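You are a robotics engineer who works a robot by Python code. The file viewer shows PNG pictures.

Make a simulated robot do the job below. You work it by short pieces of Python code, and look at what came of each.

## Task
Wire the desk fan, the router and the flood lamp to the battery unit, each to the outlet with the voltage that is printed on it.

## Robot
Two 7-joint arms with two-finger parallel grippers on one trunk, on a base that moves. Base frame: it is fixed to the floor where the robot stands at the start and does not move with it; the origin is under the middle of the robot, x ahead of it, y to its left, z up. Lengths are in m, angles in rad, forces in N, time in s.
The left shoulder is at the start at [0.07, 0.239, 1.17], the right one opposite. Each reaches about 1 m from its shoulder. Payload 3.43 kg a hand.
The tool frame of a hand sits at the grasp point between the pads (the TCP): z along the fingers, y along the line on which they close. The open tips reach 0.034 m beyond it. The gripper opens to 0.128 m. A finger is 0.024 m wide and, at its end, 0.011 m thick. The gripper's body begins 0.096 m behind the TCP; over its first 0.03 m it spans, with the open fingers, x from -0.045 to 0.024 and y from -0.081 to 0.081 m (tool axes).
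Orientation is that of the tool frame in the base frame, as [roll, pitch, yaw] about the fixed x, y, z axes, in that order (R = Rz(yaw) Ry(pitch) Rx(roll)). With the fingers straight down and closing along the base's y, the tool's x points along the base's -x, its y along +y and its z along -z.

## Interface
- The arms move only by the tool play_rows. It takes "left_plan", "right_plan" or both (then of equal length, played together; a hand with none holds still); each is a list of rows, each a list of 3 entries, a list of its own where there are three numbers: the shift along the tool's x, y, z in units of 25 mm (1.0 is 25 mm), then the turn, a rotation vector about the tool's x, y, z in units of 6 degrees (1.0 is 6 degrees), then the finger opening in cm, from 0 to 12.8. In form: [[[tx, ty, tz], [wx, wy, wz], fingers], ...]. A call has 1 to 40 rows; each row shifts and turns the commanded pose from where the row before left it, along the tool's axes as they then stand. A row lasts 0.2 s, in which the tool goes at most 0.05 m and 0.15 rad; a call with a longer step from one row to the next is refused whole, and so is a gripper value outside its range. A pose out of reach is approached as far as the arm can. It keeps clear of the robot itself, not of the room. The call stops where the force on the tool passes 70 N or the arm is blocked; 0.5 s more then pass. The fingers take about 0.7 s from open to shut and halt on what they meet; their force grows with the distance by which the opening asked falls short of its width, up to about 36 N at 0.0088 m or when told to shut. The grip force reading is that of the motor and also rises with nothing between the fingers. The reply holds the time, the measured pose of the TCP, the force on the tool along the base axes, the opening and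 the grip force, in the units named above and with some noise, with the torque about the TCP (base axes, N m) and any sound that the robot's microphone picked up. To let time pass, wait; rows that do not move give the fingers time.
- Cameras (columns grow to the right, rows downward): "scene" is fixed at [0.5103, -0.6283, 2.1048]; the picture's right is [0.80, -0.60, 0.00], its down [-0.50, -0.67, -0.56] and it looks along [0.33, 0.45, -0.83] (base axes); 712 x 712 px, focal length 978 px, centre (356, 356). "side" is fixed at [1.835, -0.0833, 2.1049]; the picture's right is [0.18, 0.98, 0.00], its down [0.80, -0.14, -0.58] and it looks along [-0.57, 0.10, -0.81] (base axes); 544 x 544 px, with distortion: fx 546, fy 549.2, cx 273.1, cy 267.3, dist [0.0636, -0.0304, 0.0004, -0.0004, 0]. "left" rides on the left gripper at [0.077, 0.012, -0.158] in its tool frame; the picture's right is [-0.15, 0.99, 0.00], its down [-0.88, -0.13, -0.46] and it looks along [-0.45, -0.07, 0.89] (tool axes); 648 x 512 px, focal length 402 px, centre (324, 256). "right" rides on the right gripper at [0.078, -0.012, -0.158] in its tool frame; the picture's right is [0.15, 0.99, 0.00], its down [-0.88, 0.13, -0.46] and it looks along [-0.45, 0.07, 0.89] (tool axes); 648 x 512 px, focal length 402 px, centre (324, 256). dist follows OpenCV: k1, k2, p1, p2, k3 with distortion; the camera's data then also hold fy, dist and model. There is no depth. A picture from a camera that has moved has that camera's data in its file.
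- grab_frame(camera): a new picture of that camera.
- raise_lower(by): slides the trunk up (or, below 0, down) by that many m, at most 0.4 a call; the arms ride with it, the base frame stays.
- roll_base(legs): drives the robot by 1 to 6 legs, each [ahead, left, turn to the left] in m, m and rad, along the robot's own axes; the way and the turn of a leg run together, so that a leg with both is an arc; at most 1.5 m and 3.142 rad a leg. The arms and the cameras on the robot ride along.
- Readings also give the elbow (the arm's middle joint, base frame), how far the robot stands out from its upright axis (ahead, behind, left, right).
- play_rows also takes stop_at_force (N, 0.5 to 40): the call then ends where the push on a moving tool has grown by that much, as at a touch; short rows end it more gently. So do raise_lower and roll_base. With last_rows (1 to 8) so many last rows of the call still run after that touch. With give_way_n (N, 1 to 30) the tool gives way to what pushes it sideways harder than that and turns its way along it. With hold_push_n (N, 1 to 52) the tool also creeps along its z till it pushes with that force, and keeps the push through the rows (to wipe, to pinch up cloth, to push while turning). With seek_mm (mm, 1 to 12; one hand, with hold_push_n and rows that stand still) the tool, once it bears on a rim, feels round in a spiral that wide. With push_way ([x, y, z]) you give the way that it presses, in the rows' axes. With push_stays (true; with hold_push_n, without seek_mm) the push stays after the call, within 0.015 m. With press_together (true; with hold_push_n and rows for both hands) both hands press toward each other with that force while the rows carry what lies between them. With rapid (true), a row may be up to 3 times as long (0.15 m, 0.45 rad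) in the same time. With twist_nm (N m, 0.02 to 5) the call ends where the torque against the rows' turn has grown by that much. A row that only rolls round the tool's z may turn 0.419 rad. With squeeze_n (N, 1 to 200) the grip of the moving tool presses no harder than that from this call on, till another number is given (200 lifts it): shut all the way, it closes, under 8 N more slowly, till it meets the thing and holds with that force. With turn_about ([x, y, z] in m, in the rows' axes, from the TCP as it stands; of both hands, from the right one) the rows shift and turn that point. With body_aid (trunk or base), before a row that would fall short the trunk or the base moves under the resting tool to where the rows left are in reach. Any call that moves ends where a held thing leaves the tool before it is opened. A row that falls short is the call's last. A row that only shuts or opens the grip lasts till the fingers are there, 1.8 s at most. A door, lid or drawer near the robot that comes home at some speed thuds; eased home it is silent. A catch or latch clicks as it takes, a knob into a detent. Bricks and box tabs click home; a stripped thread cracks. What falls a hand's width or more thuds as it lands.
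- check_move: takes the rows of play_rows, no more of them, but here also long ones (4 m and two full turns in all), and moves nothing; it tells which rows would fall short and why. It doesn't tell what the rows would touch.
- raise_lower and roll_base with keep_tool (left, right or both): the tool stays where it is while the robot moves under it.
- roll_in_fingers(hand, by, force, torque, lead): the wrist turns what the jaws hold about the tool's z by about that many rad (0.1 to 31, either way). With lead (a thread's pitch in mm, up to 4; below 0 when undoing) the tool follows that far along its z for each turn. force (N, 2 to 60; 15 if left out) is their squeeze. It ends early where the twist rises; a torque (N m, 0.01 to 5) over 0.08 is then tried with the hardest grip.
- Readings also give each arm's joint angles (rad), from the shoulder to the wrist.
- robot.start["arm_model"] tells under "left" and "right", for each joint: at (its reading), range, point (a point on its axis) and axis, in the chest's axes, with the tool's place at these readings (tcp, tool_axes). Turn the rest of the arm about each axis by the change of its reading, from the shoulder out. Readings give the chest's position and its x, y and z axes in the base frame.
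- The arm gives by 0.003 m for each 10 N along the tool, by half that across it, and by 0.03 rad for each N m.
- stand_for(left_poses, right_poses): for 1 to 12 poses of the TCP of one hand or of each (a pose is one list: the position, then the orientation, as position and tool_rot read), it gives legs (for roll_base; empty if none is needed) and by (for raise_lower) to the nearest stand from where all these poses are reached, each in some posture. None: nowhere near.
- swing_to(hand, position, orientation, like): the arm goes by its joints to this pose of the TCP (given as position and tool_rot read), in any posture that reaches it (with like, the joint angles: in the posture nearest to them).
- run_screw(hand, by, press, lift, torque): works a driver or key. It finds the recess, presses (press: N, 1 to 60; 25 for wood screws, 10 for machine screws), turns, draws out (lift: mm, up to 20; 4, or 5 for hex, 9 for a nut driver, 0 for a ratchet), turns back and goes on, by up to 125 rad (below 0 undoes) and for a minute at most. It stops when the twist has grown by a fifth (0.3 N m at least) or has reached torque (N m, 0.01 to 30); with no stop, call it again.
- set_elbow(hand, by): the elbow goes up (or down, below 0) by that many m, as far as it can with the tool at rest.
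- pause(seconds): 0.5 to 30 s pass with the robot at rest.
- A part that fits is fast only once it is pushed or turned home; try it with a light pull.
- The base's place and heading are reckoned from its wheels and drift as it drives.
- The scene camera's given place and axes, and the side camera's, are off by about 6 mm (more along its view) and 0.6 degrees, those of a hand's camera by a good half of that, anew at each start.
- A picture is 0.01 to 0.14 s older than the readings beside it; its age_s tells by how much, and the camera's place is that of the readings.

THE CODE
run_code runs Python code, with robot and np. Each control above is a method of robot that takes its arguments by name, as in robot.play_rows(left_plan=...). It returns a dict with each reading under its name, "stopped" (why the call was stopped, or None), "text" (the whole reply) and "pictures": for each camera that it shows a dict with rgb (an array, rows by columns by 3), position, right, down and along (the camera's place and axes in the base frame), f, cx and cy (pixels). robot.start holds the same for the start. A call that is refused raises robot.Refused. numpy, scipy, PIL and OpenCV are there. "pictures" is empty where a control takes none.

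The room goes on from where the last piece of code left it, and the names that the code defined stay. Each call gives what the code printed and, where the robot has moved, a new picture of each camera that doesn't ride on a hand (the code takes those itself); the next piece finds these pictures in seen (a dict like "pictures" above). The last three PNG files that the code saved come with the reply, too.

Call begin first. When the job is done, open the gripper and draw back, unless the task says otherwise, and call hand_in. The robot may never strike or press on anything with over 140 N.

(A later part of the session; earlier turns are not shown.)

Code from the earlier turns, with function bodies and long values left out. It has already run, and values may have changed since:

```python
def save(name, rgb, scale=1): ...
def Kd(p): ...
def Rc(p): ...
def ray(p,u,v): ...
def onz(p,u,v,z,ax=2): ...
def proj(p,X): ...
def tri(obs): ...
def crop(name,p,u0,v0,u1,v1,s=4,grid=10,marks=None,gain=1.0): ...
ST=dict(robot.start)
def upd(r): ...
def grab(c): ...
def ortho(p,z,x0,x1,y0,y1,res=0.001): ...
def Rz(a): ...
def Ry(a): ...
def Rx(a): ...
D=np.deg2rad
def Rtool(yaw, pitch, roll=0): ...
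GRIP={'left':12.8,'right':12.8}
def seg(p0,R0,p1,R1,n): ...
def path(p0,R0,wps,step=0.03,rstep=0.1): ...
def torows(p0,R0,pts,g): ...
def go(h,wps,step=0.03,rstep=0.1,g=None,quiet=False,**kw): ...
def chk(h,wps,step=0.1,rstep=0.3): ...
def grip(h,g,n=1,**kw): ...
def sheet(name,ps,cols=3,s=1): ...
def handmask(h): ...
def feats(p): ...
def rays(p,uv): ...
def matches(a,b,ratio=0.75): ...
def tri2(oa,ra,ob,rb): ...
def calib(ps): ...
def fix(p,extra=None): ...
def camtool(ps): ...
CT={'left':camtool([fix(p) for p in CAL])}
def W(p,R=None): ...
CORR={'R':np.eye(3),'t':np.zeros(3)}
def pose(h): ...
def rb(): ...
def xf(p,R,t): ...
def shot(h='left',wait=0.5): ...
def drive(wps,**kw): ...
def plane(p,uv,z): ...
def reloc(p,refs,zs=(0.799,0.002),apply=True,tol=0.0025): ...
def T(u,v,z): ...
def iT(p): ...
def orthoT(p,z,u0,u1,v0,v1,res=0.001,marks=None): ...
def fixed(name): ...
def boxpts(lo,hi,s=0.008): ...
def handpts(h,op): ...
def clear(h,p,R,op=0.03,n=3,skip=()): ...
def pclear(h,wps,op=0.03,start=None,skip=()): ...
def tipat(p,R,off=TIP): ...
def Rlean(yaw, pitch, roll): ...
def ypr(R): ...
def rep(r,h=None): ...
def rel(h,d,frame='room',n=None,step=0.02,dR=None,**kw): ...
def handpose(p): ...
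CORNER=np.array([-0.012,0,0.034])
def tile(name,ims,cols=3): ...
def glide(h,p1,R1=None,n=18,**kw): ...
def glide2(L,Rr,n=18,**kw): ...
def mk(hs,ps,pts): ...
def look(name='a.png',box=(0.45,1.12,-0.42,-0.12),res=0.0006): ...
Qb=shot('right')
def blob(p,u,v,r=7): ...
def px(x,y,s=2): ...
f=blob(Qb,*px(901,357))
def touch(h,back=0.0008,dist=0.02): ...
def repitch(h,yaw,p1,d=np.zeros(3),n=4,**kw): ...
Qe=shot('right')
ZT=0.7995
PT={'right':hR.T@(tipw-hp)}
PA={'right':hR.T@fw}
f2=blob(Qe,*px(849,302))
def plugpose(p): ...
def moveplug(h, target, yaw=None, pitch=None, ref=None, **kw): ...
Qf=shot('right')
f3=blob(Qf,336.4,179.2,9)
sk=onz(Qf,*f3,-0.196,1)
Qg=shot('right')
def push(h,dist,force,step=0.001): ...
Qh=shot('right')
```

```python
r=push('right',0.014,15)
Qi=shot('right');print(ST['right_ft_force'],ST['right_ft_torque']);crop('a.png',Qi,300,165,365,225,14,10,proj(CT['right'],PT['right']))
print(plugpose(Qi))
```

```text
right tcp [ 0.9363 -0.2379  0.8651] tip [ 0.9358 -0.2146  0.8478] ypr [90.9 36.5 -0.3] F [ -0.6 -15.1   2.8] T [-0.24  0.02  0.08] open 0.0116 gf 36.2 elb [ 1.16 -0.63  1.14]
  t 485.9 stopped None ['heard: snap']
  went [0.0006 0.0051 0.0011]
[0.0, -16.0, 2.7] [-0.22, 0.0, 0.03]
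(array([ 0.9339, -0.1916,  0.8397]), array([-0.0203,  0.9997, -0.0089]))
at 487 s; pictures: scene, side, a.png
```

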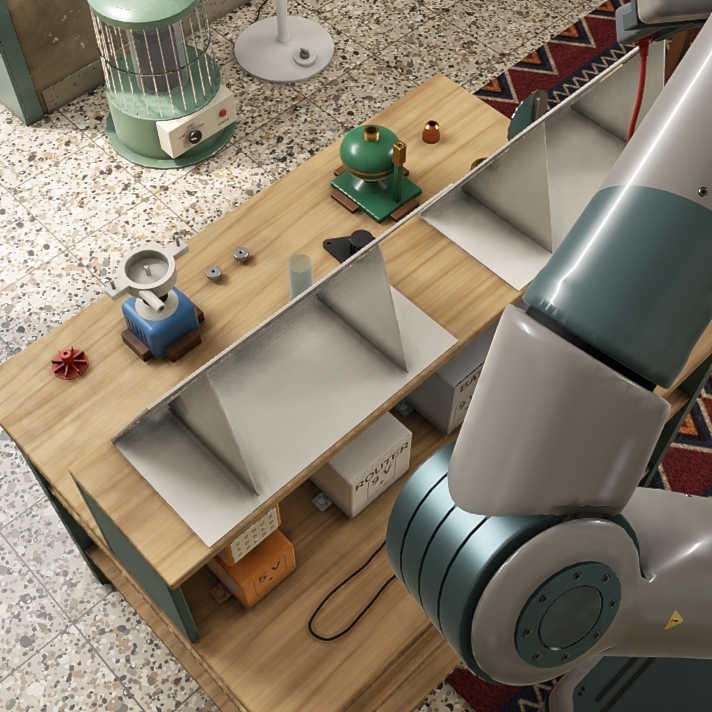

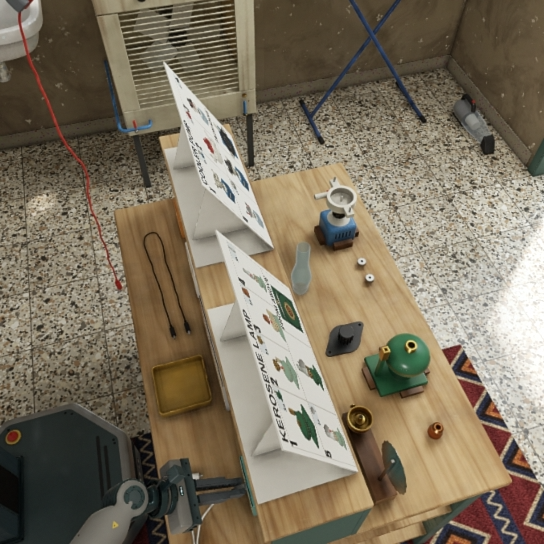

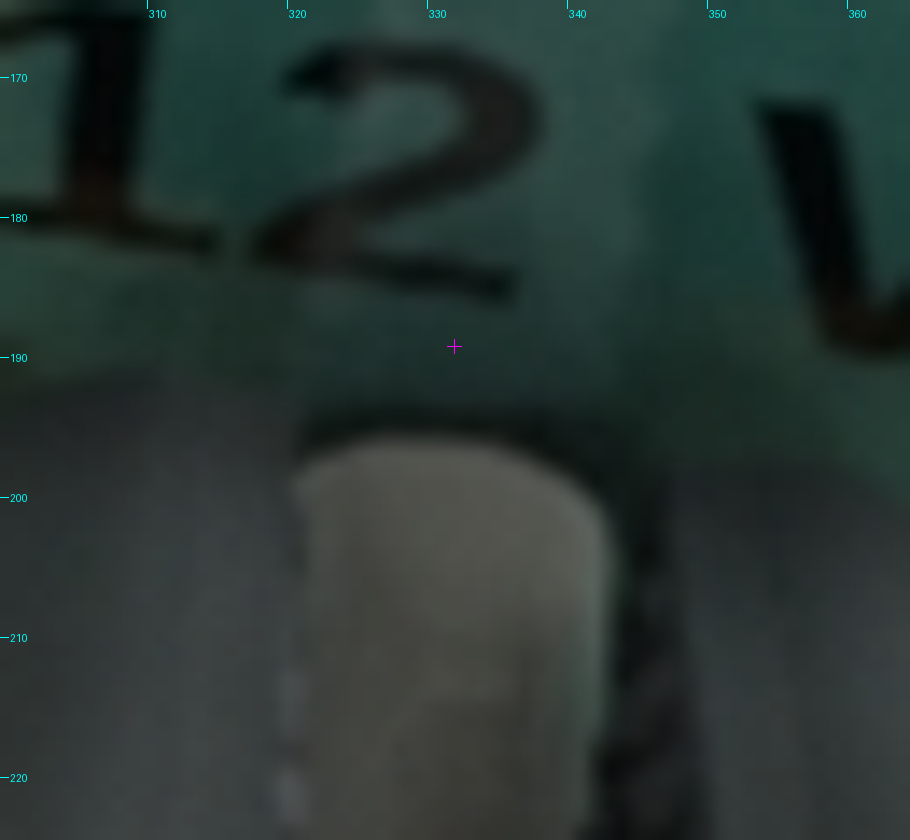

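```python
def axial(h,dist,step=0.001,**kw):
    n=max(1,int(round(abs(dist)/step)))
    rows=[[(PA[h]*dist/n/0.025).tolist(),[0,0,0],float(GRIP[h])]]*n+[[[0,0,0],[0,0,0],float(GRIP[h])]]*3
    r=upd(robot.play_rows(**{h+'_plan':rows},**kw));p,R=pose(h)
    F=CORR['R']@r[h+'_ft_force']
    ex=[l for l in r['text'].split('\n') if 'heard' in l or 'stop' in l]
    print('axial',round(dist,4),'tip',(p+R@PT[h]).round(4),'F',F.round(1),ex);return F
for d in (-0.004,-0.003,-0.001):
    F=axial('right',d)
for i in range(5):
    if F[1]>1.5: break
    F=axial('right',-0.0007)
Qj=shot('right');crop('a.png',Qj,300,165,365,225,14,10,proj(CT['right'],PT['right']))
```

```text
axial -0.004 tip [ 0.935  -0.1901  0.8402] F [-1.  -8.6  0.2] []
axial -0.003 tip [ 0.9349 -0.1901  0.8403] F [-1.  -2.9 -1. ] []
axial -0.001 tip [ 0.935  -0.1903  0.8403] F [-1.8 -0.4 -1.3] []
axial -0.0007 tip [ 0.9352 -0.1899  0.8397] F [-2.6  2.1 -2.5] []
at 494 s; pictures: scene, side, a.png
```

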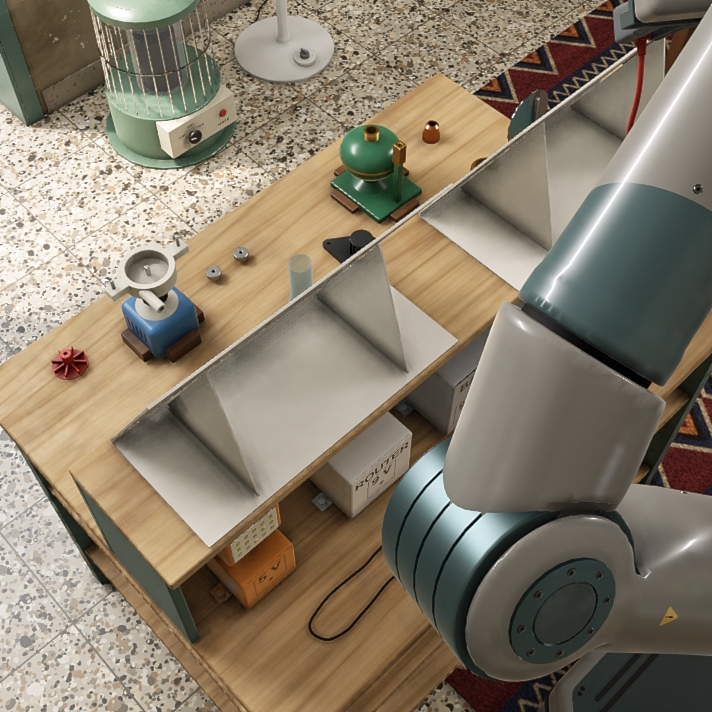

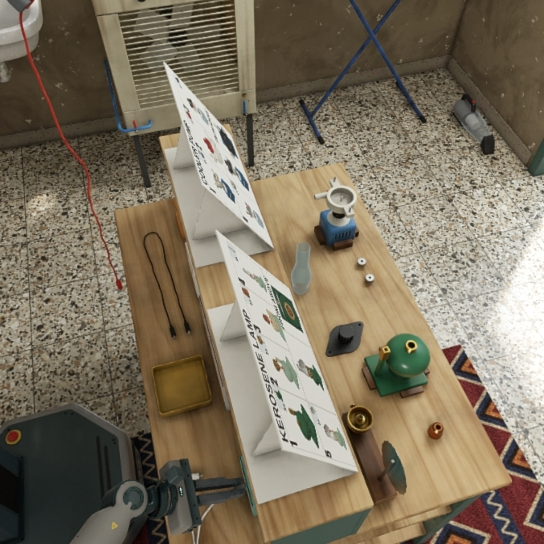

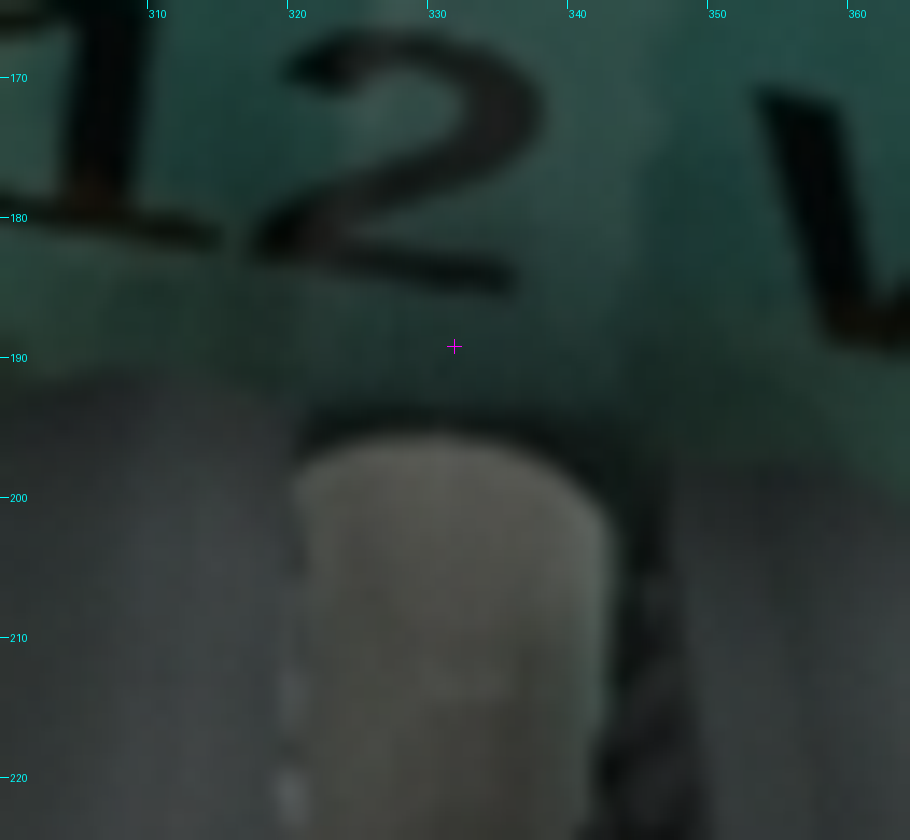

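```python
axial('right',0.004);axial('right',-0.002)
rel('right',[-0.0004,0,-0.0003],quiet=True)
grip('right',2.6)
rel('right',[0,-0.015,0.03],step=0.008,quiet=True)
w=[tipat([0.86,-0.29,0.89],Rtool(D(80),D(40)),CORNER)]
pclear('right',w,0.026)
go('right',w,step=0.02)
Qk=shot('right');save('b.png',Qk['rgb'],2)
E9=look('a.png',(0.55,1.22,-0.42,-0.12))
```

```text
axial 0.004 tip [ 0.9353 -0.1898  0.8398] F [-2.  -6.9 -1.2] []
axial -0.002 tip [ 0.9353 -0.1899  0.8397] F [-2.5 -2.8 -2.6] []
right tcp [ 0.9361 -0.2361  0.8662] tip [ 0.9356 -0.2127  0.849 ] ypr [90.9 36.3 -0.4] F [ 0.8  0.1 -0.4] T [-0.02  0.    0.02] open 0.0255 gf 0.1 elb [ 1.16 -0.63  1.14]
  t 501.4 stopped None []
0 [ 0.8568 -0.3081  0.921 ] min (0.031, 'finger', 'fan') end [(0.078, 'finger', 'fan'), (0.117, 'finger', 'battery')]
right tcp [ 0.857  -0.3089  0.9236] tip [ 0.861  -0.2871  0.9049] ypr [79.7 40.1  0.2] F [-0.2  0.5 -1. ] T [ 0.03 -0.02  0.01] open 0.0255 gf 0.0 elb [ 1.12 -0.63  1.1 ]
  t 504.5 stopped None []
at 505 s; pictures: scene, side, b.png, a.png
```

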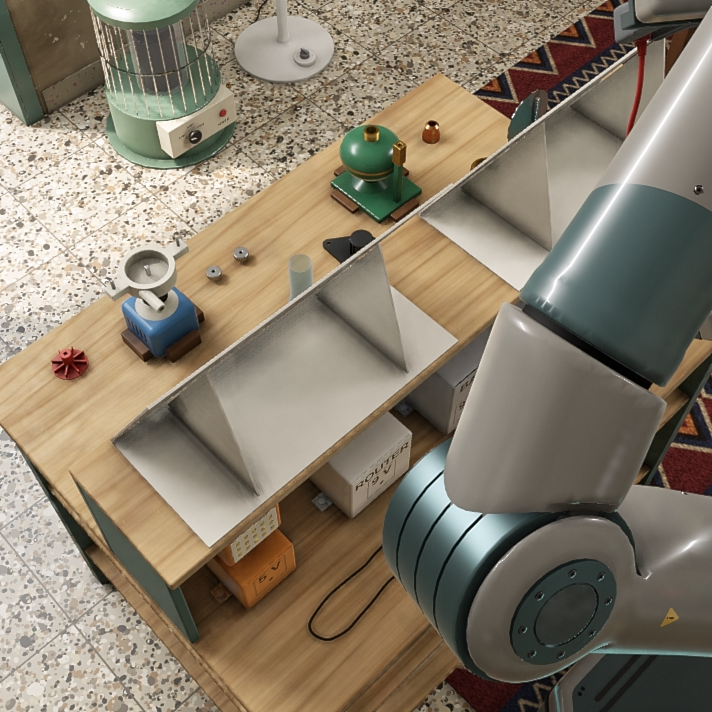

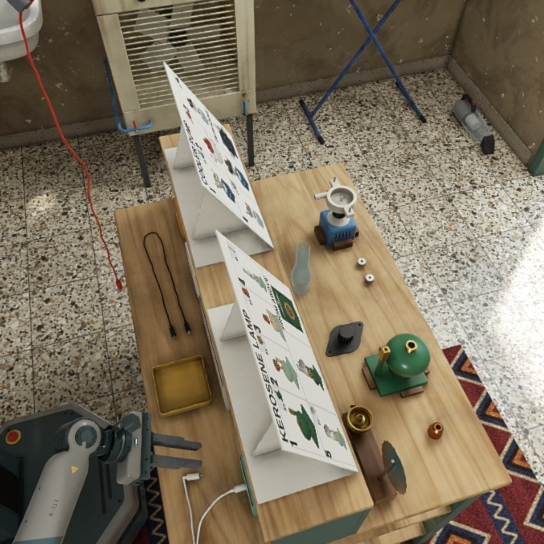

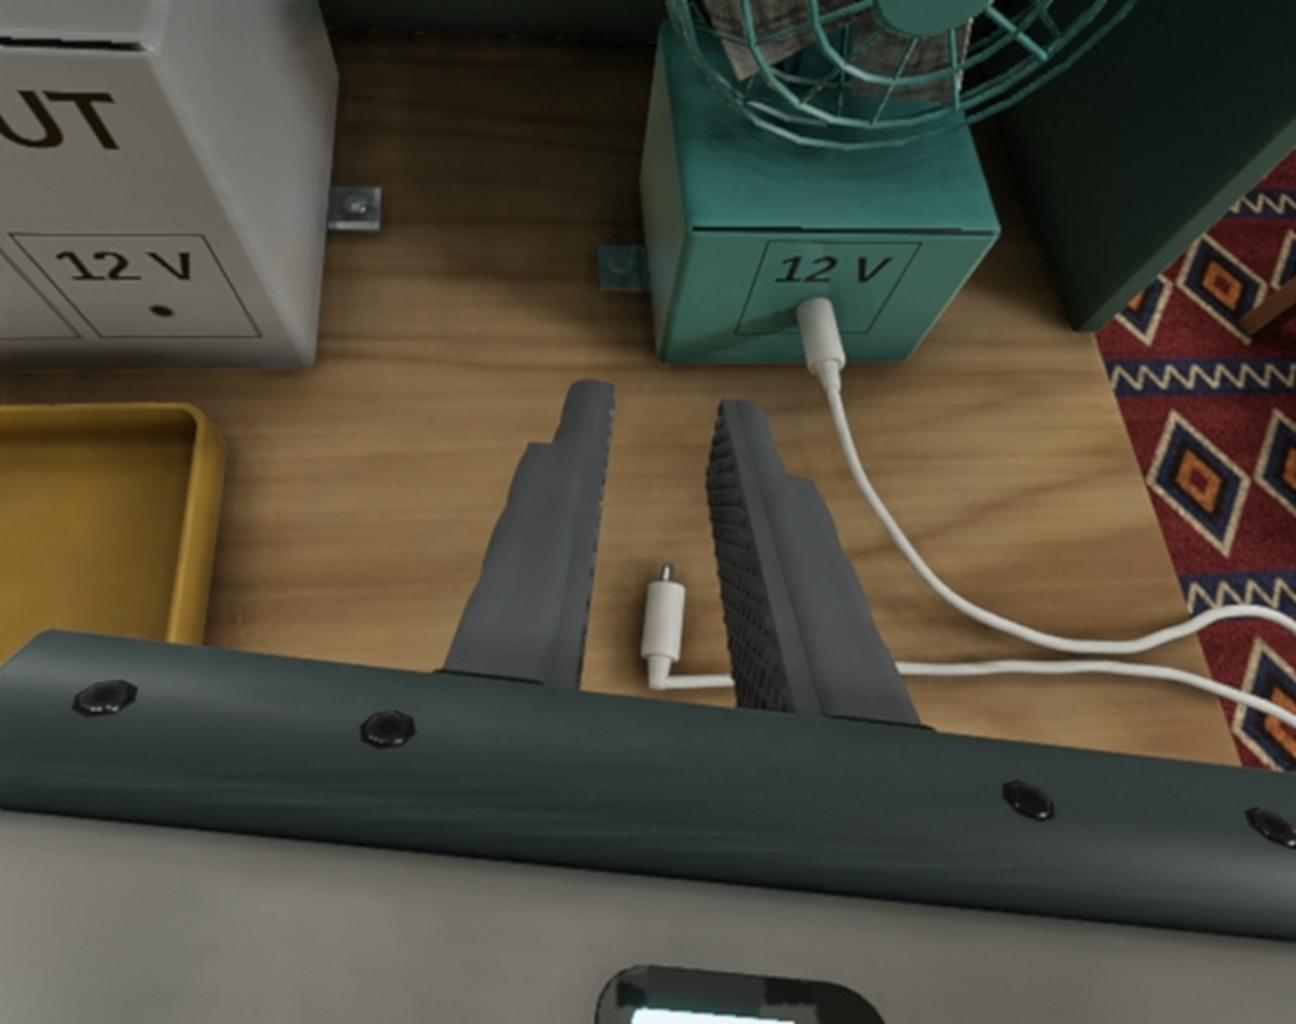

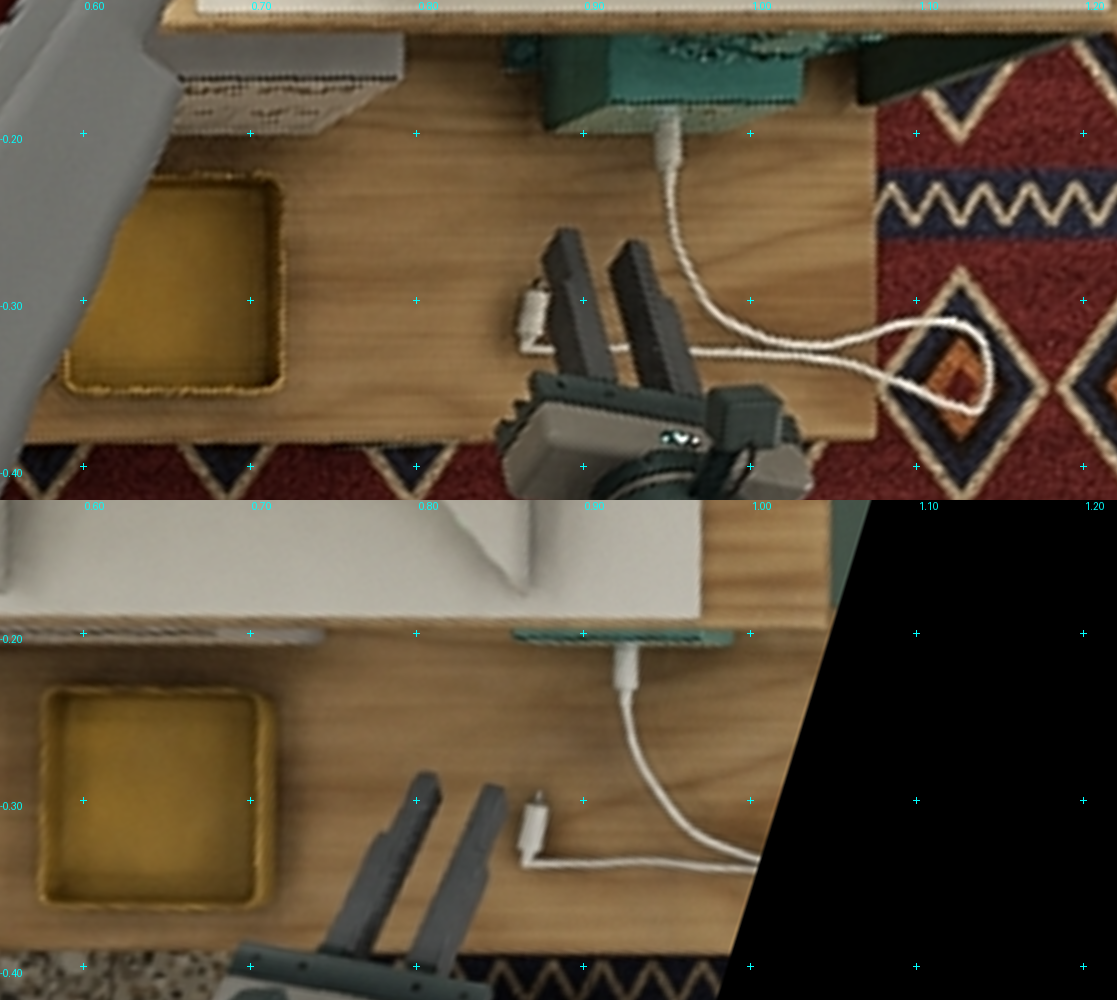

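```python
def above(h,front,yaw,z=0.83,pitch=36,back=0.0195):
    fw=np.array([np.cos(D(yaw)),np.sin(D(yaw)),0])
    return tipat(np.array([front[0],front[1],z])-back*fw,Rtool(D(yaw),D(pitch)),CORNER)
def view(h,name='a.png',half=0.04):
    p=shot(h);hp,hR=handpose(p);c=hp+hR@CORNER;print('corner',c,ypr(hR))
    ortho(p,ZT+0.006,c[0]-half-0.005,c[0]+half+0.005,c[1]-half,c[1]+half+0.01,0.0001).save(name);return p
a=onz(Qk,*px(666,585),ZT+0.006);b=onz(Qk,*px(661,660),ZT+0.006);yaw=np.rad2deg(np.arctan2(*(a-b)[1::-1]));print(a,b,yaw)
w=[above('right',a,yaw,0.825)]
pclear('right',w,0.026);chk('right',w)
go('right',w,step=0.015)
Ql=view('right')
```

```text
[ 0.874  -0.2944  0.8055] [ 0.87   -0.3213  0.8055] 81.59418225901462
0 [ 0.8681 -0.3339  0.8547] min (0.084, 'finger', 'fan') end [(0.102, 'finger', 'fan'), (0.107, 'body', 'tray')]
1 rows: every row is in reach
right tcp [ 0.8673 -0.3327  0.8538] tip [ 0.8706 -0.3094  0.8368] ypr [81.8 35.9 -0.2] F [ 0.5 -0.6 -0.5] T [-0.04  0.02  0.03] open 0.0255 gf 0.1 elb [ 1.12 -0.67  1.09]
  t 507.0 stopped None []
corner [ 0.8697 -0.3142  0.8231] [81.5 36.  -0.1]
at 508 s; pictures: scene, side, a.png
```

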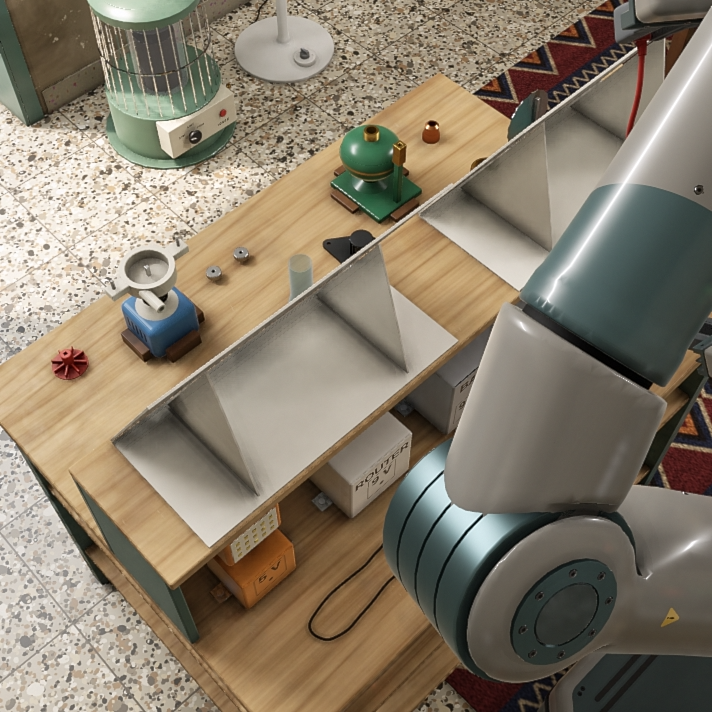

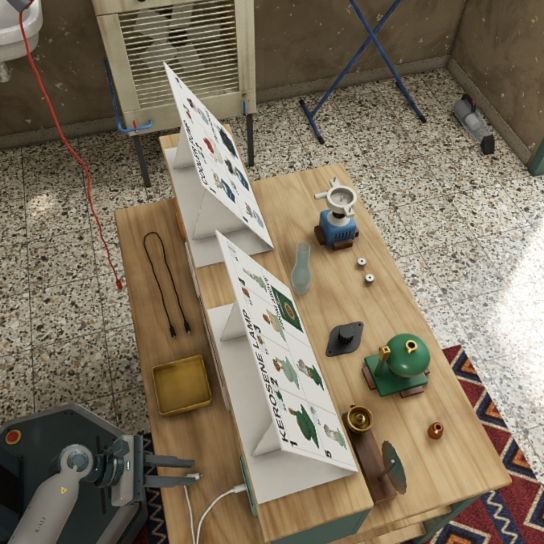

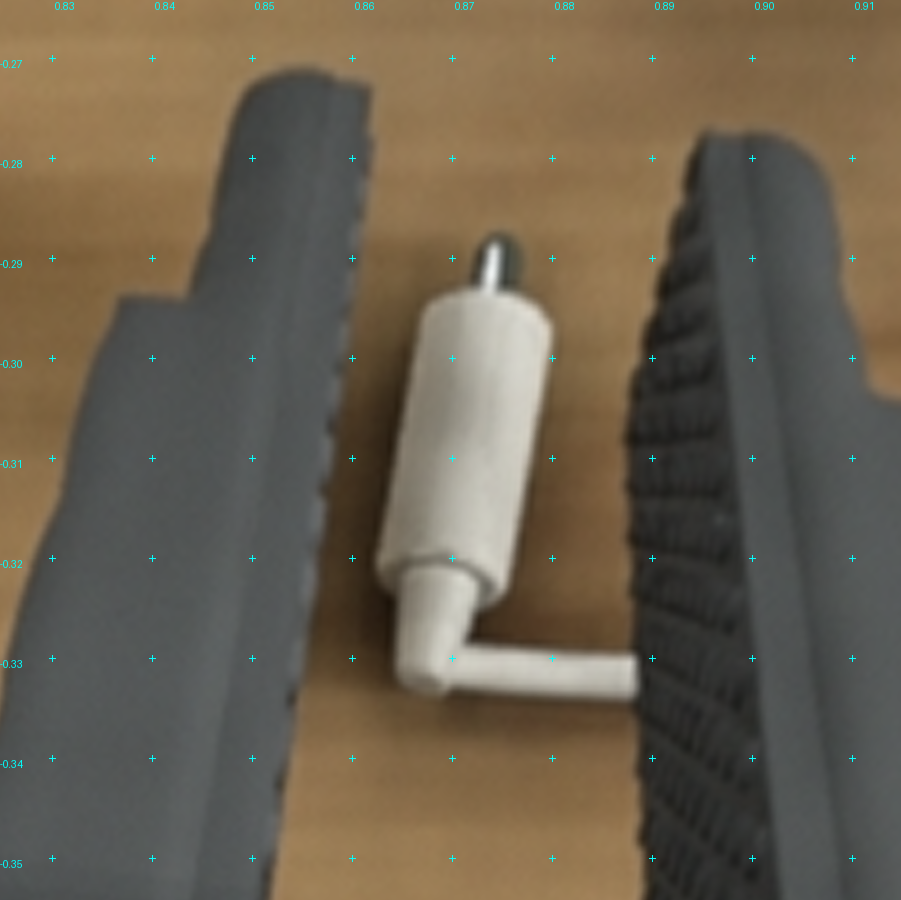

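```python
def goref(h,ref,wps,step=0.008,rstep=0.06,**kw):
    hp,hR=handpose(ref); rows=torows(hp,hR,path(hp,hR,wps,step,rstep),GRIP[h])
    r=upd(robot.play_rows(**{h+'_plan':rows},**kw));rep(r,h);return r
def pick(h,ref,front,yaw,back=0.019,lift=0.035,name='a.png'):
    goref(h,ref,[above(h,front,yaw,0.809,36,back)])
    touch(h,0.0006)
    r=grip(h,0.0,squeeze_n=200)
    p=shot(h)
    if 0.0105<r[h+'_opening']<0.0135 and lift: rel(h,[0,0,lift],step=0.008)
    q=shot(h)
    tile(name,[crop(None,p,290,165,380,285,8,10),crop(None,q,290,165,380,285,8,10)],2)
    return p,q
Qm,Qn=pick('right',Ql,[0.8735,-0.2965],80.3)
```

```text
right tcp [ 0.8678 -0.3338  0.8399] tip [ 0.8716 -0.3106  0.8229] ypr [80.4 35.8 -0.2] F [0.  0.7 0.4] T [-0.03 -0.02  0.  ] open 0.0255 gf 0.0 elb [ 1.11 -0.67  1.08]
  t 508.4 stopped None []
touch True corner [ 0.8709 -0.3114  0.8001] F [-0.9 -0.5 -0.5]
right tcp [ 0.8677 -0.3346  0.8314] tip [ 0.8716 -0.3114  0.8145] ypr [80.4 35.7 -0.2] F [-1.1 -0.5 -0.5] T [-0.   -0.04 -0.05] open 0.0117 gf 36.4 elb [ 1.11 -0.67  1.08]
  t 511.7 stopped None []
right tcp [ 0.8676 -0.3341  0.8661] tip [ 0.8714 -0.3109  0.8492] ypr [80.4 35.7 -0.2] F [-0.3  0.8  0.8] T [-0.01  0.03  0.01] open 0.0117 gf 36.3 elb [ 1.12 -0.67  1.09]
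  t 513.7 stopped None []
at 514 s; pictures: scene, side, a.png
```

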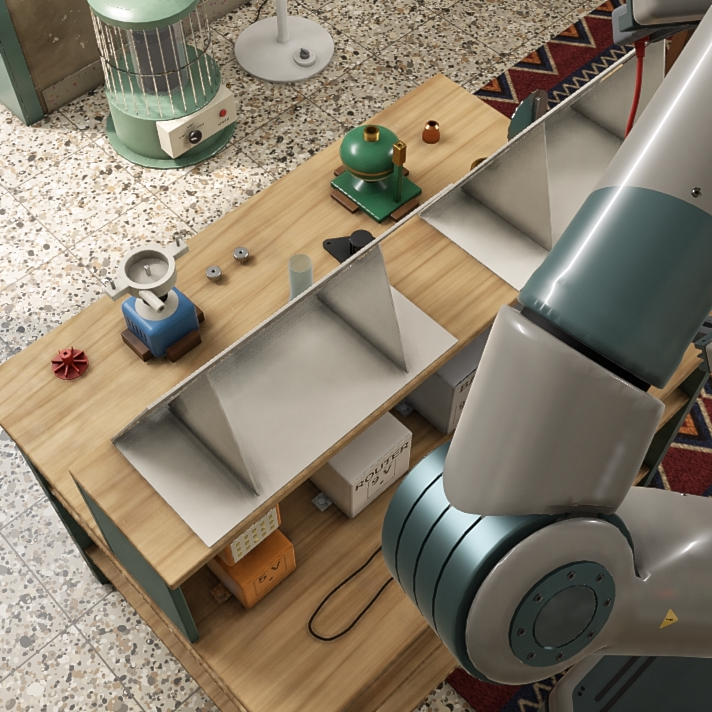

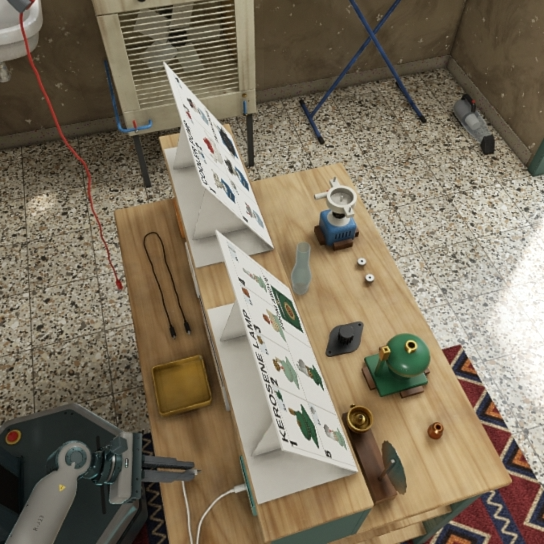

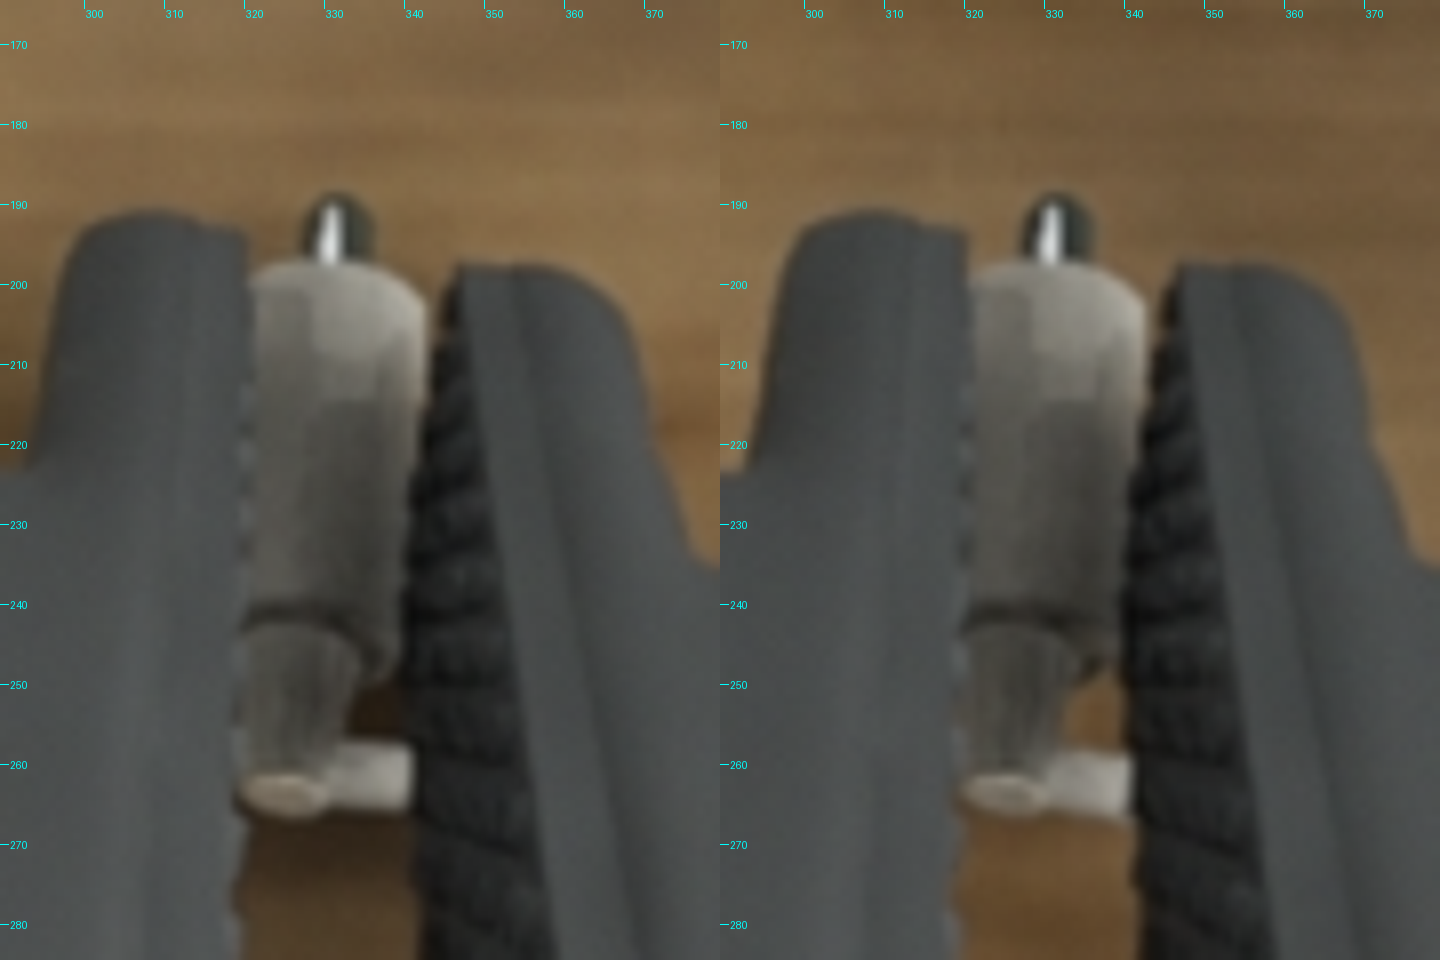

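```python
ZS=0.8396
def plugat(h,t,yaw=90.5,pitch=36):
    R=Rtool(D(yaw),D(pitch));return (np.array(t)-R@PT[h],R)
w=[plugat('right',[0.78,-0.26,0.85],88),plugat('right',[0.7054,-0.225,0.845]),plugat('right',[0.7054,-0.215,ZS])]
pclear('right',w,0.012);chk('right',w)
goref('right',Qn,w,step=0.012)
Qo=shot('right');save('b.png',Qo['rgb'],2);crop('a.png',Qo,300,155,365,215,14,10,proj(CT['right'],PT['right']))
print(plugpose(Qo))
```

```text
0 [ 0.7786 -0.3077  0.8743] min (0.053, 'finger', 'tray') end [(0.053, 'finger', 'tray'), (0.079, 'finger', 'battery')]
1 [ 0.7061 -0.2728  0.8693] min (0.012, 'finger', 'tray') end [(0.012, 'finger', 'tray'), (0.043, 'finger', 'battery')]
2 [ 0.7061 -0.2628  0.8639] min (0.006, 'finger', 'tray') end [(0.006, 'finger', 'tray'), (0.033, 'finger', 'battery')]
3 rows: every row is in reach
right tcp [ 0.7057 -0.2621  0.8652] tip [ 0.7054 -0.2386  0.8482] ypr [90.7 36.  -0.2] F [-0.1 -0.2 -0.4] T [-0.02 -0.01 -0.02] open 0.0117 gf 36.4 elb [ 1.01 -0.59  1.04]
  t 517.7 stopped None []
(array([ 0.7054, -0.217 ,  0.8413]), array([-0.0151,  0.9999, -0.0005]))
at 518 s; pictures: scene, side, b.png, a.png
```

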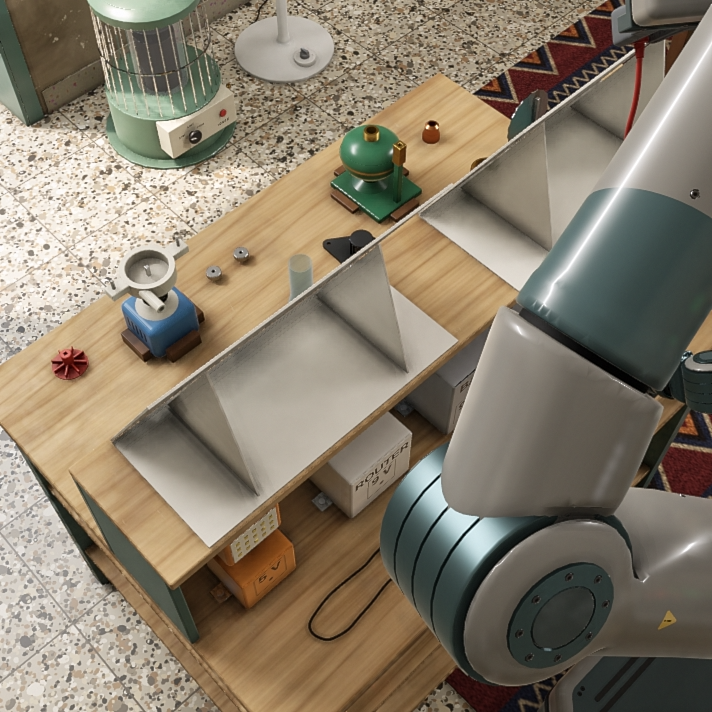

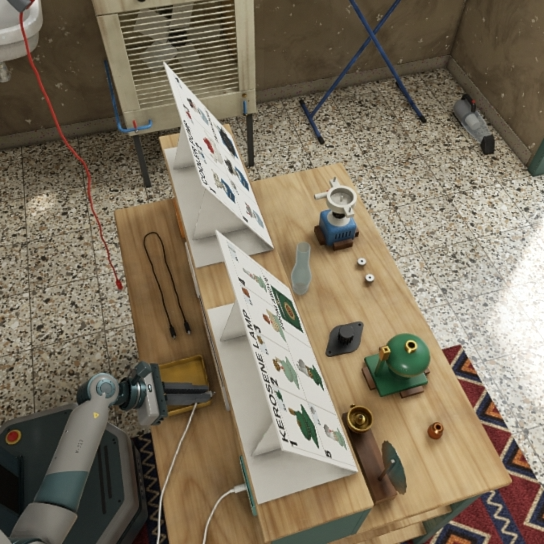

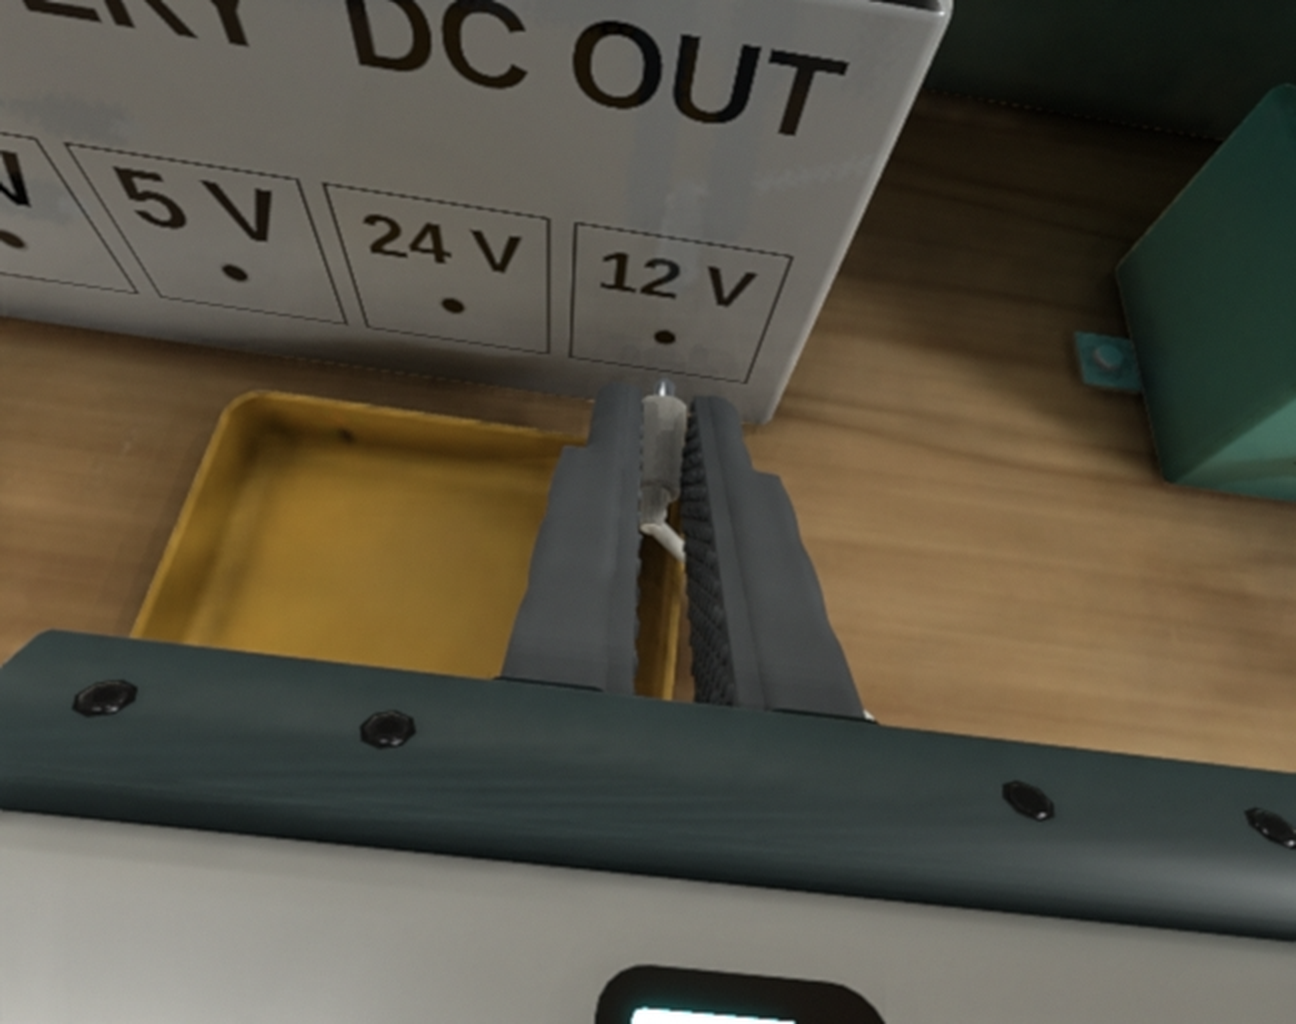

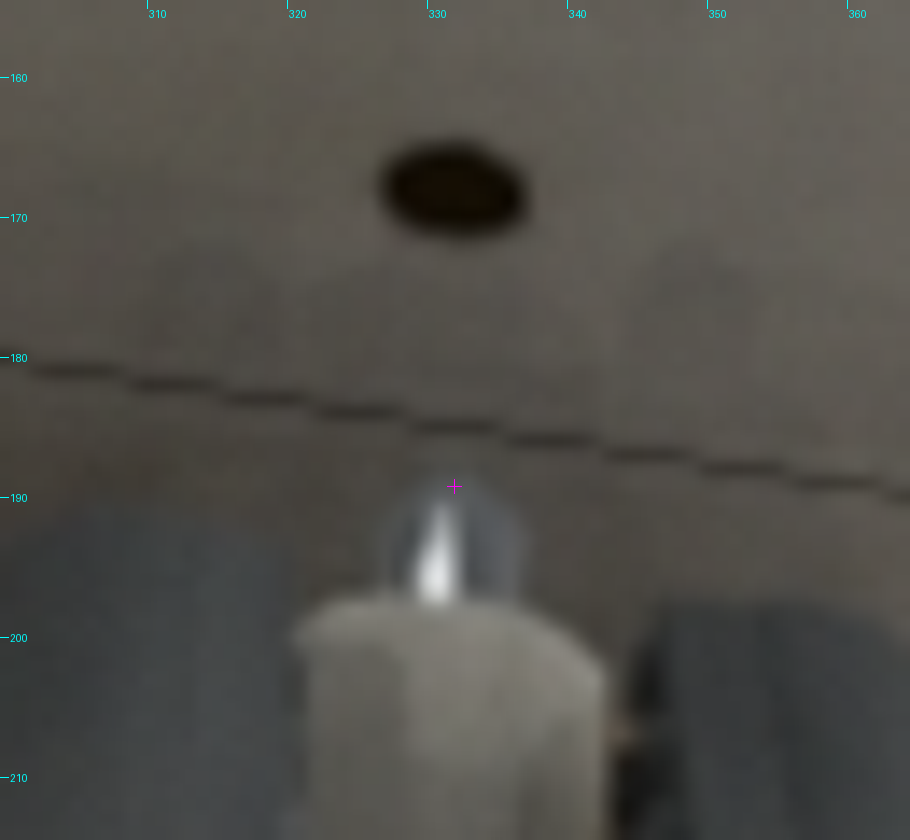

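```python
def probe(h,ref,uv,vface,drop=0.006):
    # touch the face a little under the hole, then find the hole in the plane of the tip
    hole=blob(ref,*uv,9); sk=onz(ref,*hole,vface,1); print('hole px',hole,'socket guess',sk)
    moveplug(h,sk+[0,-0.007,-drop],ref=ref,step=0.004)
    r=push(h,0.014,2.5)
    p=shot(h); t,ax=plugpose(p)
    hole=blob(p,*proj(p,t+[0,0,drop]),6); hole=blob(p,*hole,6); sk=onz(p,*hole,t[1],1)
    print('touched',bool(r['stopped']),'tip',t,'hole px',hole,'socket',sk,'offset',sk-t)
    c=proj(CT[h],PT[h]).astype(int)
    crop('a.png',p,c[0]-32,c[1]-30,c[0]+33,c[1]+30,14,10,[proj(CT[h],PT[h]),hole])
    return p,sk-t
print(onz(Qo,332,168,ZS+0.001),[onz(Qo,*blob(Qo,*px(*q)),-0.203,1) for q in[(664,336),(453,305),(235,272)]])
Qp,off=probe('right',Qo,(332,168),-0.203)
```

```text
[ 0.704  -0.202   0.8406] [array([ 0.704 , -0.203 ,  0.8416]), array([ 0.6449, -0.203 ,  0.8404]), array([ 0.5854, -0.203 ,  0.8394])]
hole px [331.9409 168.2003] socket guess [ 0.704  -0.203   0.8416]
right tcp [ 0.7043 -0.2556  0.8592] tip [ 0.704  -0.2321  0.8422] ypr [90.7 36.  -0.2] F [-0.4 -0.1 -0.6] T [-0.03  0.01 -0.01] open 0.0117 gf 36.1 elb [ 1.   -0.59  1.04]
  t 519.2 stopped None []
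right tcp [ 0.7052 -0.2468  0.8586] tip [ 0.7049 -0.2234  0.8416] ypr [90.7 36.  -0.2] F [ 0.1 -0.6 -0.9] T [-0.02 -0.01 -0.08] open 0.0117 gf 35.6 elb [ 1.   -0.58  1.05]
  t 522.0 stopped stopped in row 11 (right hand): the force on the tool changed by as much as was asked; the commanded pose now lies on the row's line, as far along as the tool got ["stopped in row 11 (right hand): the force on the tool changed by as much as was asked; the commanded pose now lies on the row's line, as far along as the tool got"]
  went [ 0.0009  0.0088 -0.0006]
touched True tip [ 0.704  -0.2007  0.8344] hole px [333.7965 184.5247] socket [ 0.7044 -0.2007  0.8387] offset [0.0004 0.     0.0044]
at 523 s; pictures: scene, side, a.png
```

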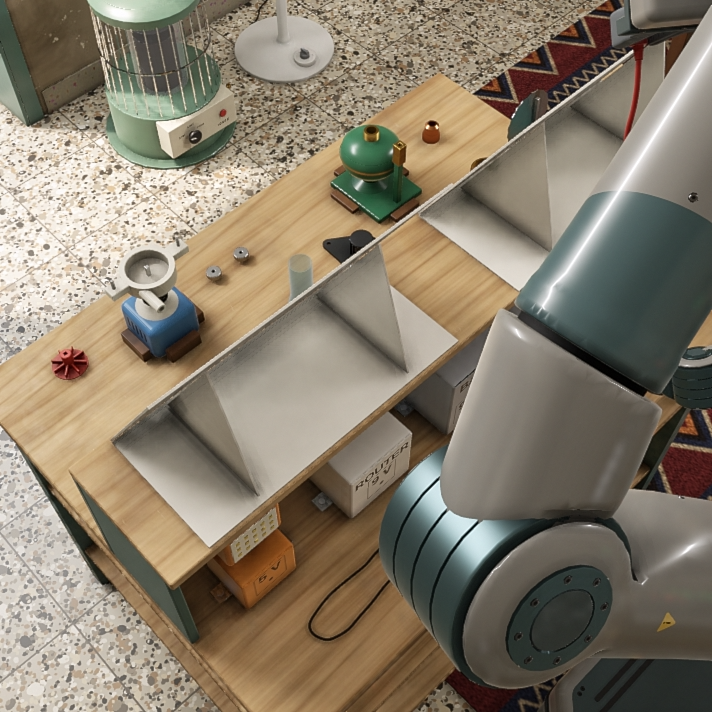

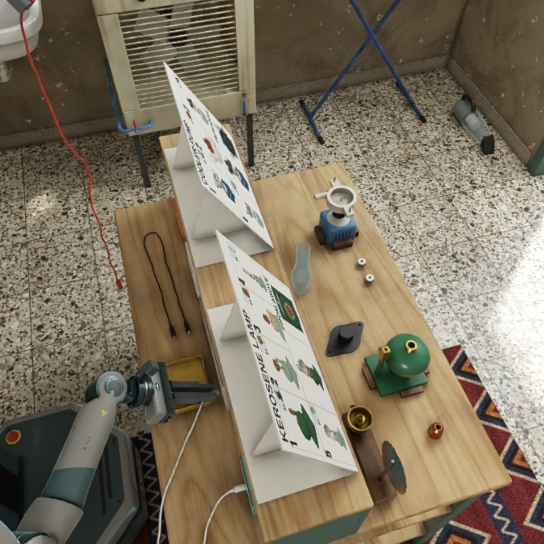

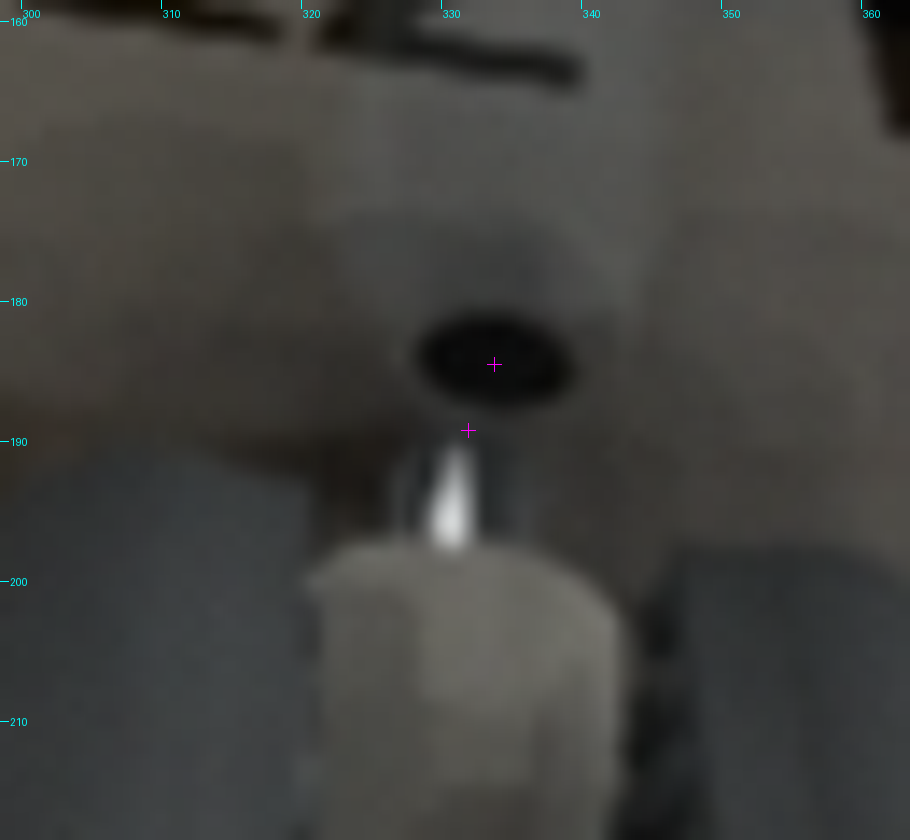

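```python
def insert(h,ref,off):
    v0=plugpose(ref)[0][1]
    rel(h,[0,-0.003,0],quiet=True);rel(h,off,step=0.003,quiet=True)
    r=push(h,0.014,4);p=shot(h);d=plugpose(p)[0][1]-v0;print('depth',d)
    c=proj(CT[h],PT[h]).astype(int);ims=[crop(None,p,c[0]-32,c[1]-30,c[0]+33,c[1]+30,10,10)]
    if d>0.002:
        r=push(h,0.012,13);p=shot(h);d=plugpose(p)[0][1]-v0;print('depth',d,'F',CORR['R']@ST[h+'_ft_force'])
        ims.append(crop(None,p,c[0]-32,c[1]-30,c[0]+33,c[1]+30,10,10))
    tile('a.png',ims,2);return d
d=insert('right',Qp,off+[0,0,0.0002])
```

```text
right tcp [ 0.7062 -0.2438  0.8637] tip [ 0.7058 -0.2204  0.8466] ypr [90.7 36.1 -0.3] F [-2.1  0.2 -1.4] T [-0.02  0.    0.06] open 0.0117 gf 36.0 elb [ 1.   -0.58  1.05]
  t 526.5 stopped stopped in row 8 (right hand): the force on the tool changed by as much as was asked; the commanded pose now lies on the row's line, as far along as the tool got ["stopped in row 8 (right hand): the force on the tool changed by as much as was asked; the commanded pose now lies on the row's line, as far along as the tool got"]
  went [0.0004 0.0052 0.0011]
depth 0.002018930119229323
right tcp [ 0.7058 -0.2373  0.8639] tip [ 0.7056 -0.214   0.8466] ypr [90.3 36.5 -0.1] F [ 1.6 -9.8  3.1] T [-0.12 -0.04 -0.03] open 0.0117 gf 36.3 elb [ 1.   -0.57  1.05]
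  t 530.7 stopped None ['heard: snap']
  went [-0.0003  0.0066  0.0004]
depth 0.008979268077745461 F [  0.4333 -10.1308   3.1   ]
at 531 s; pictures: scene, side, a.png
```

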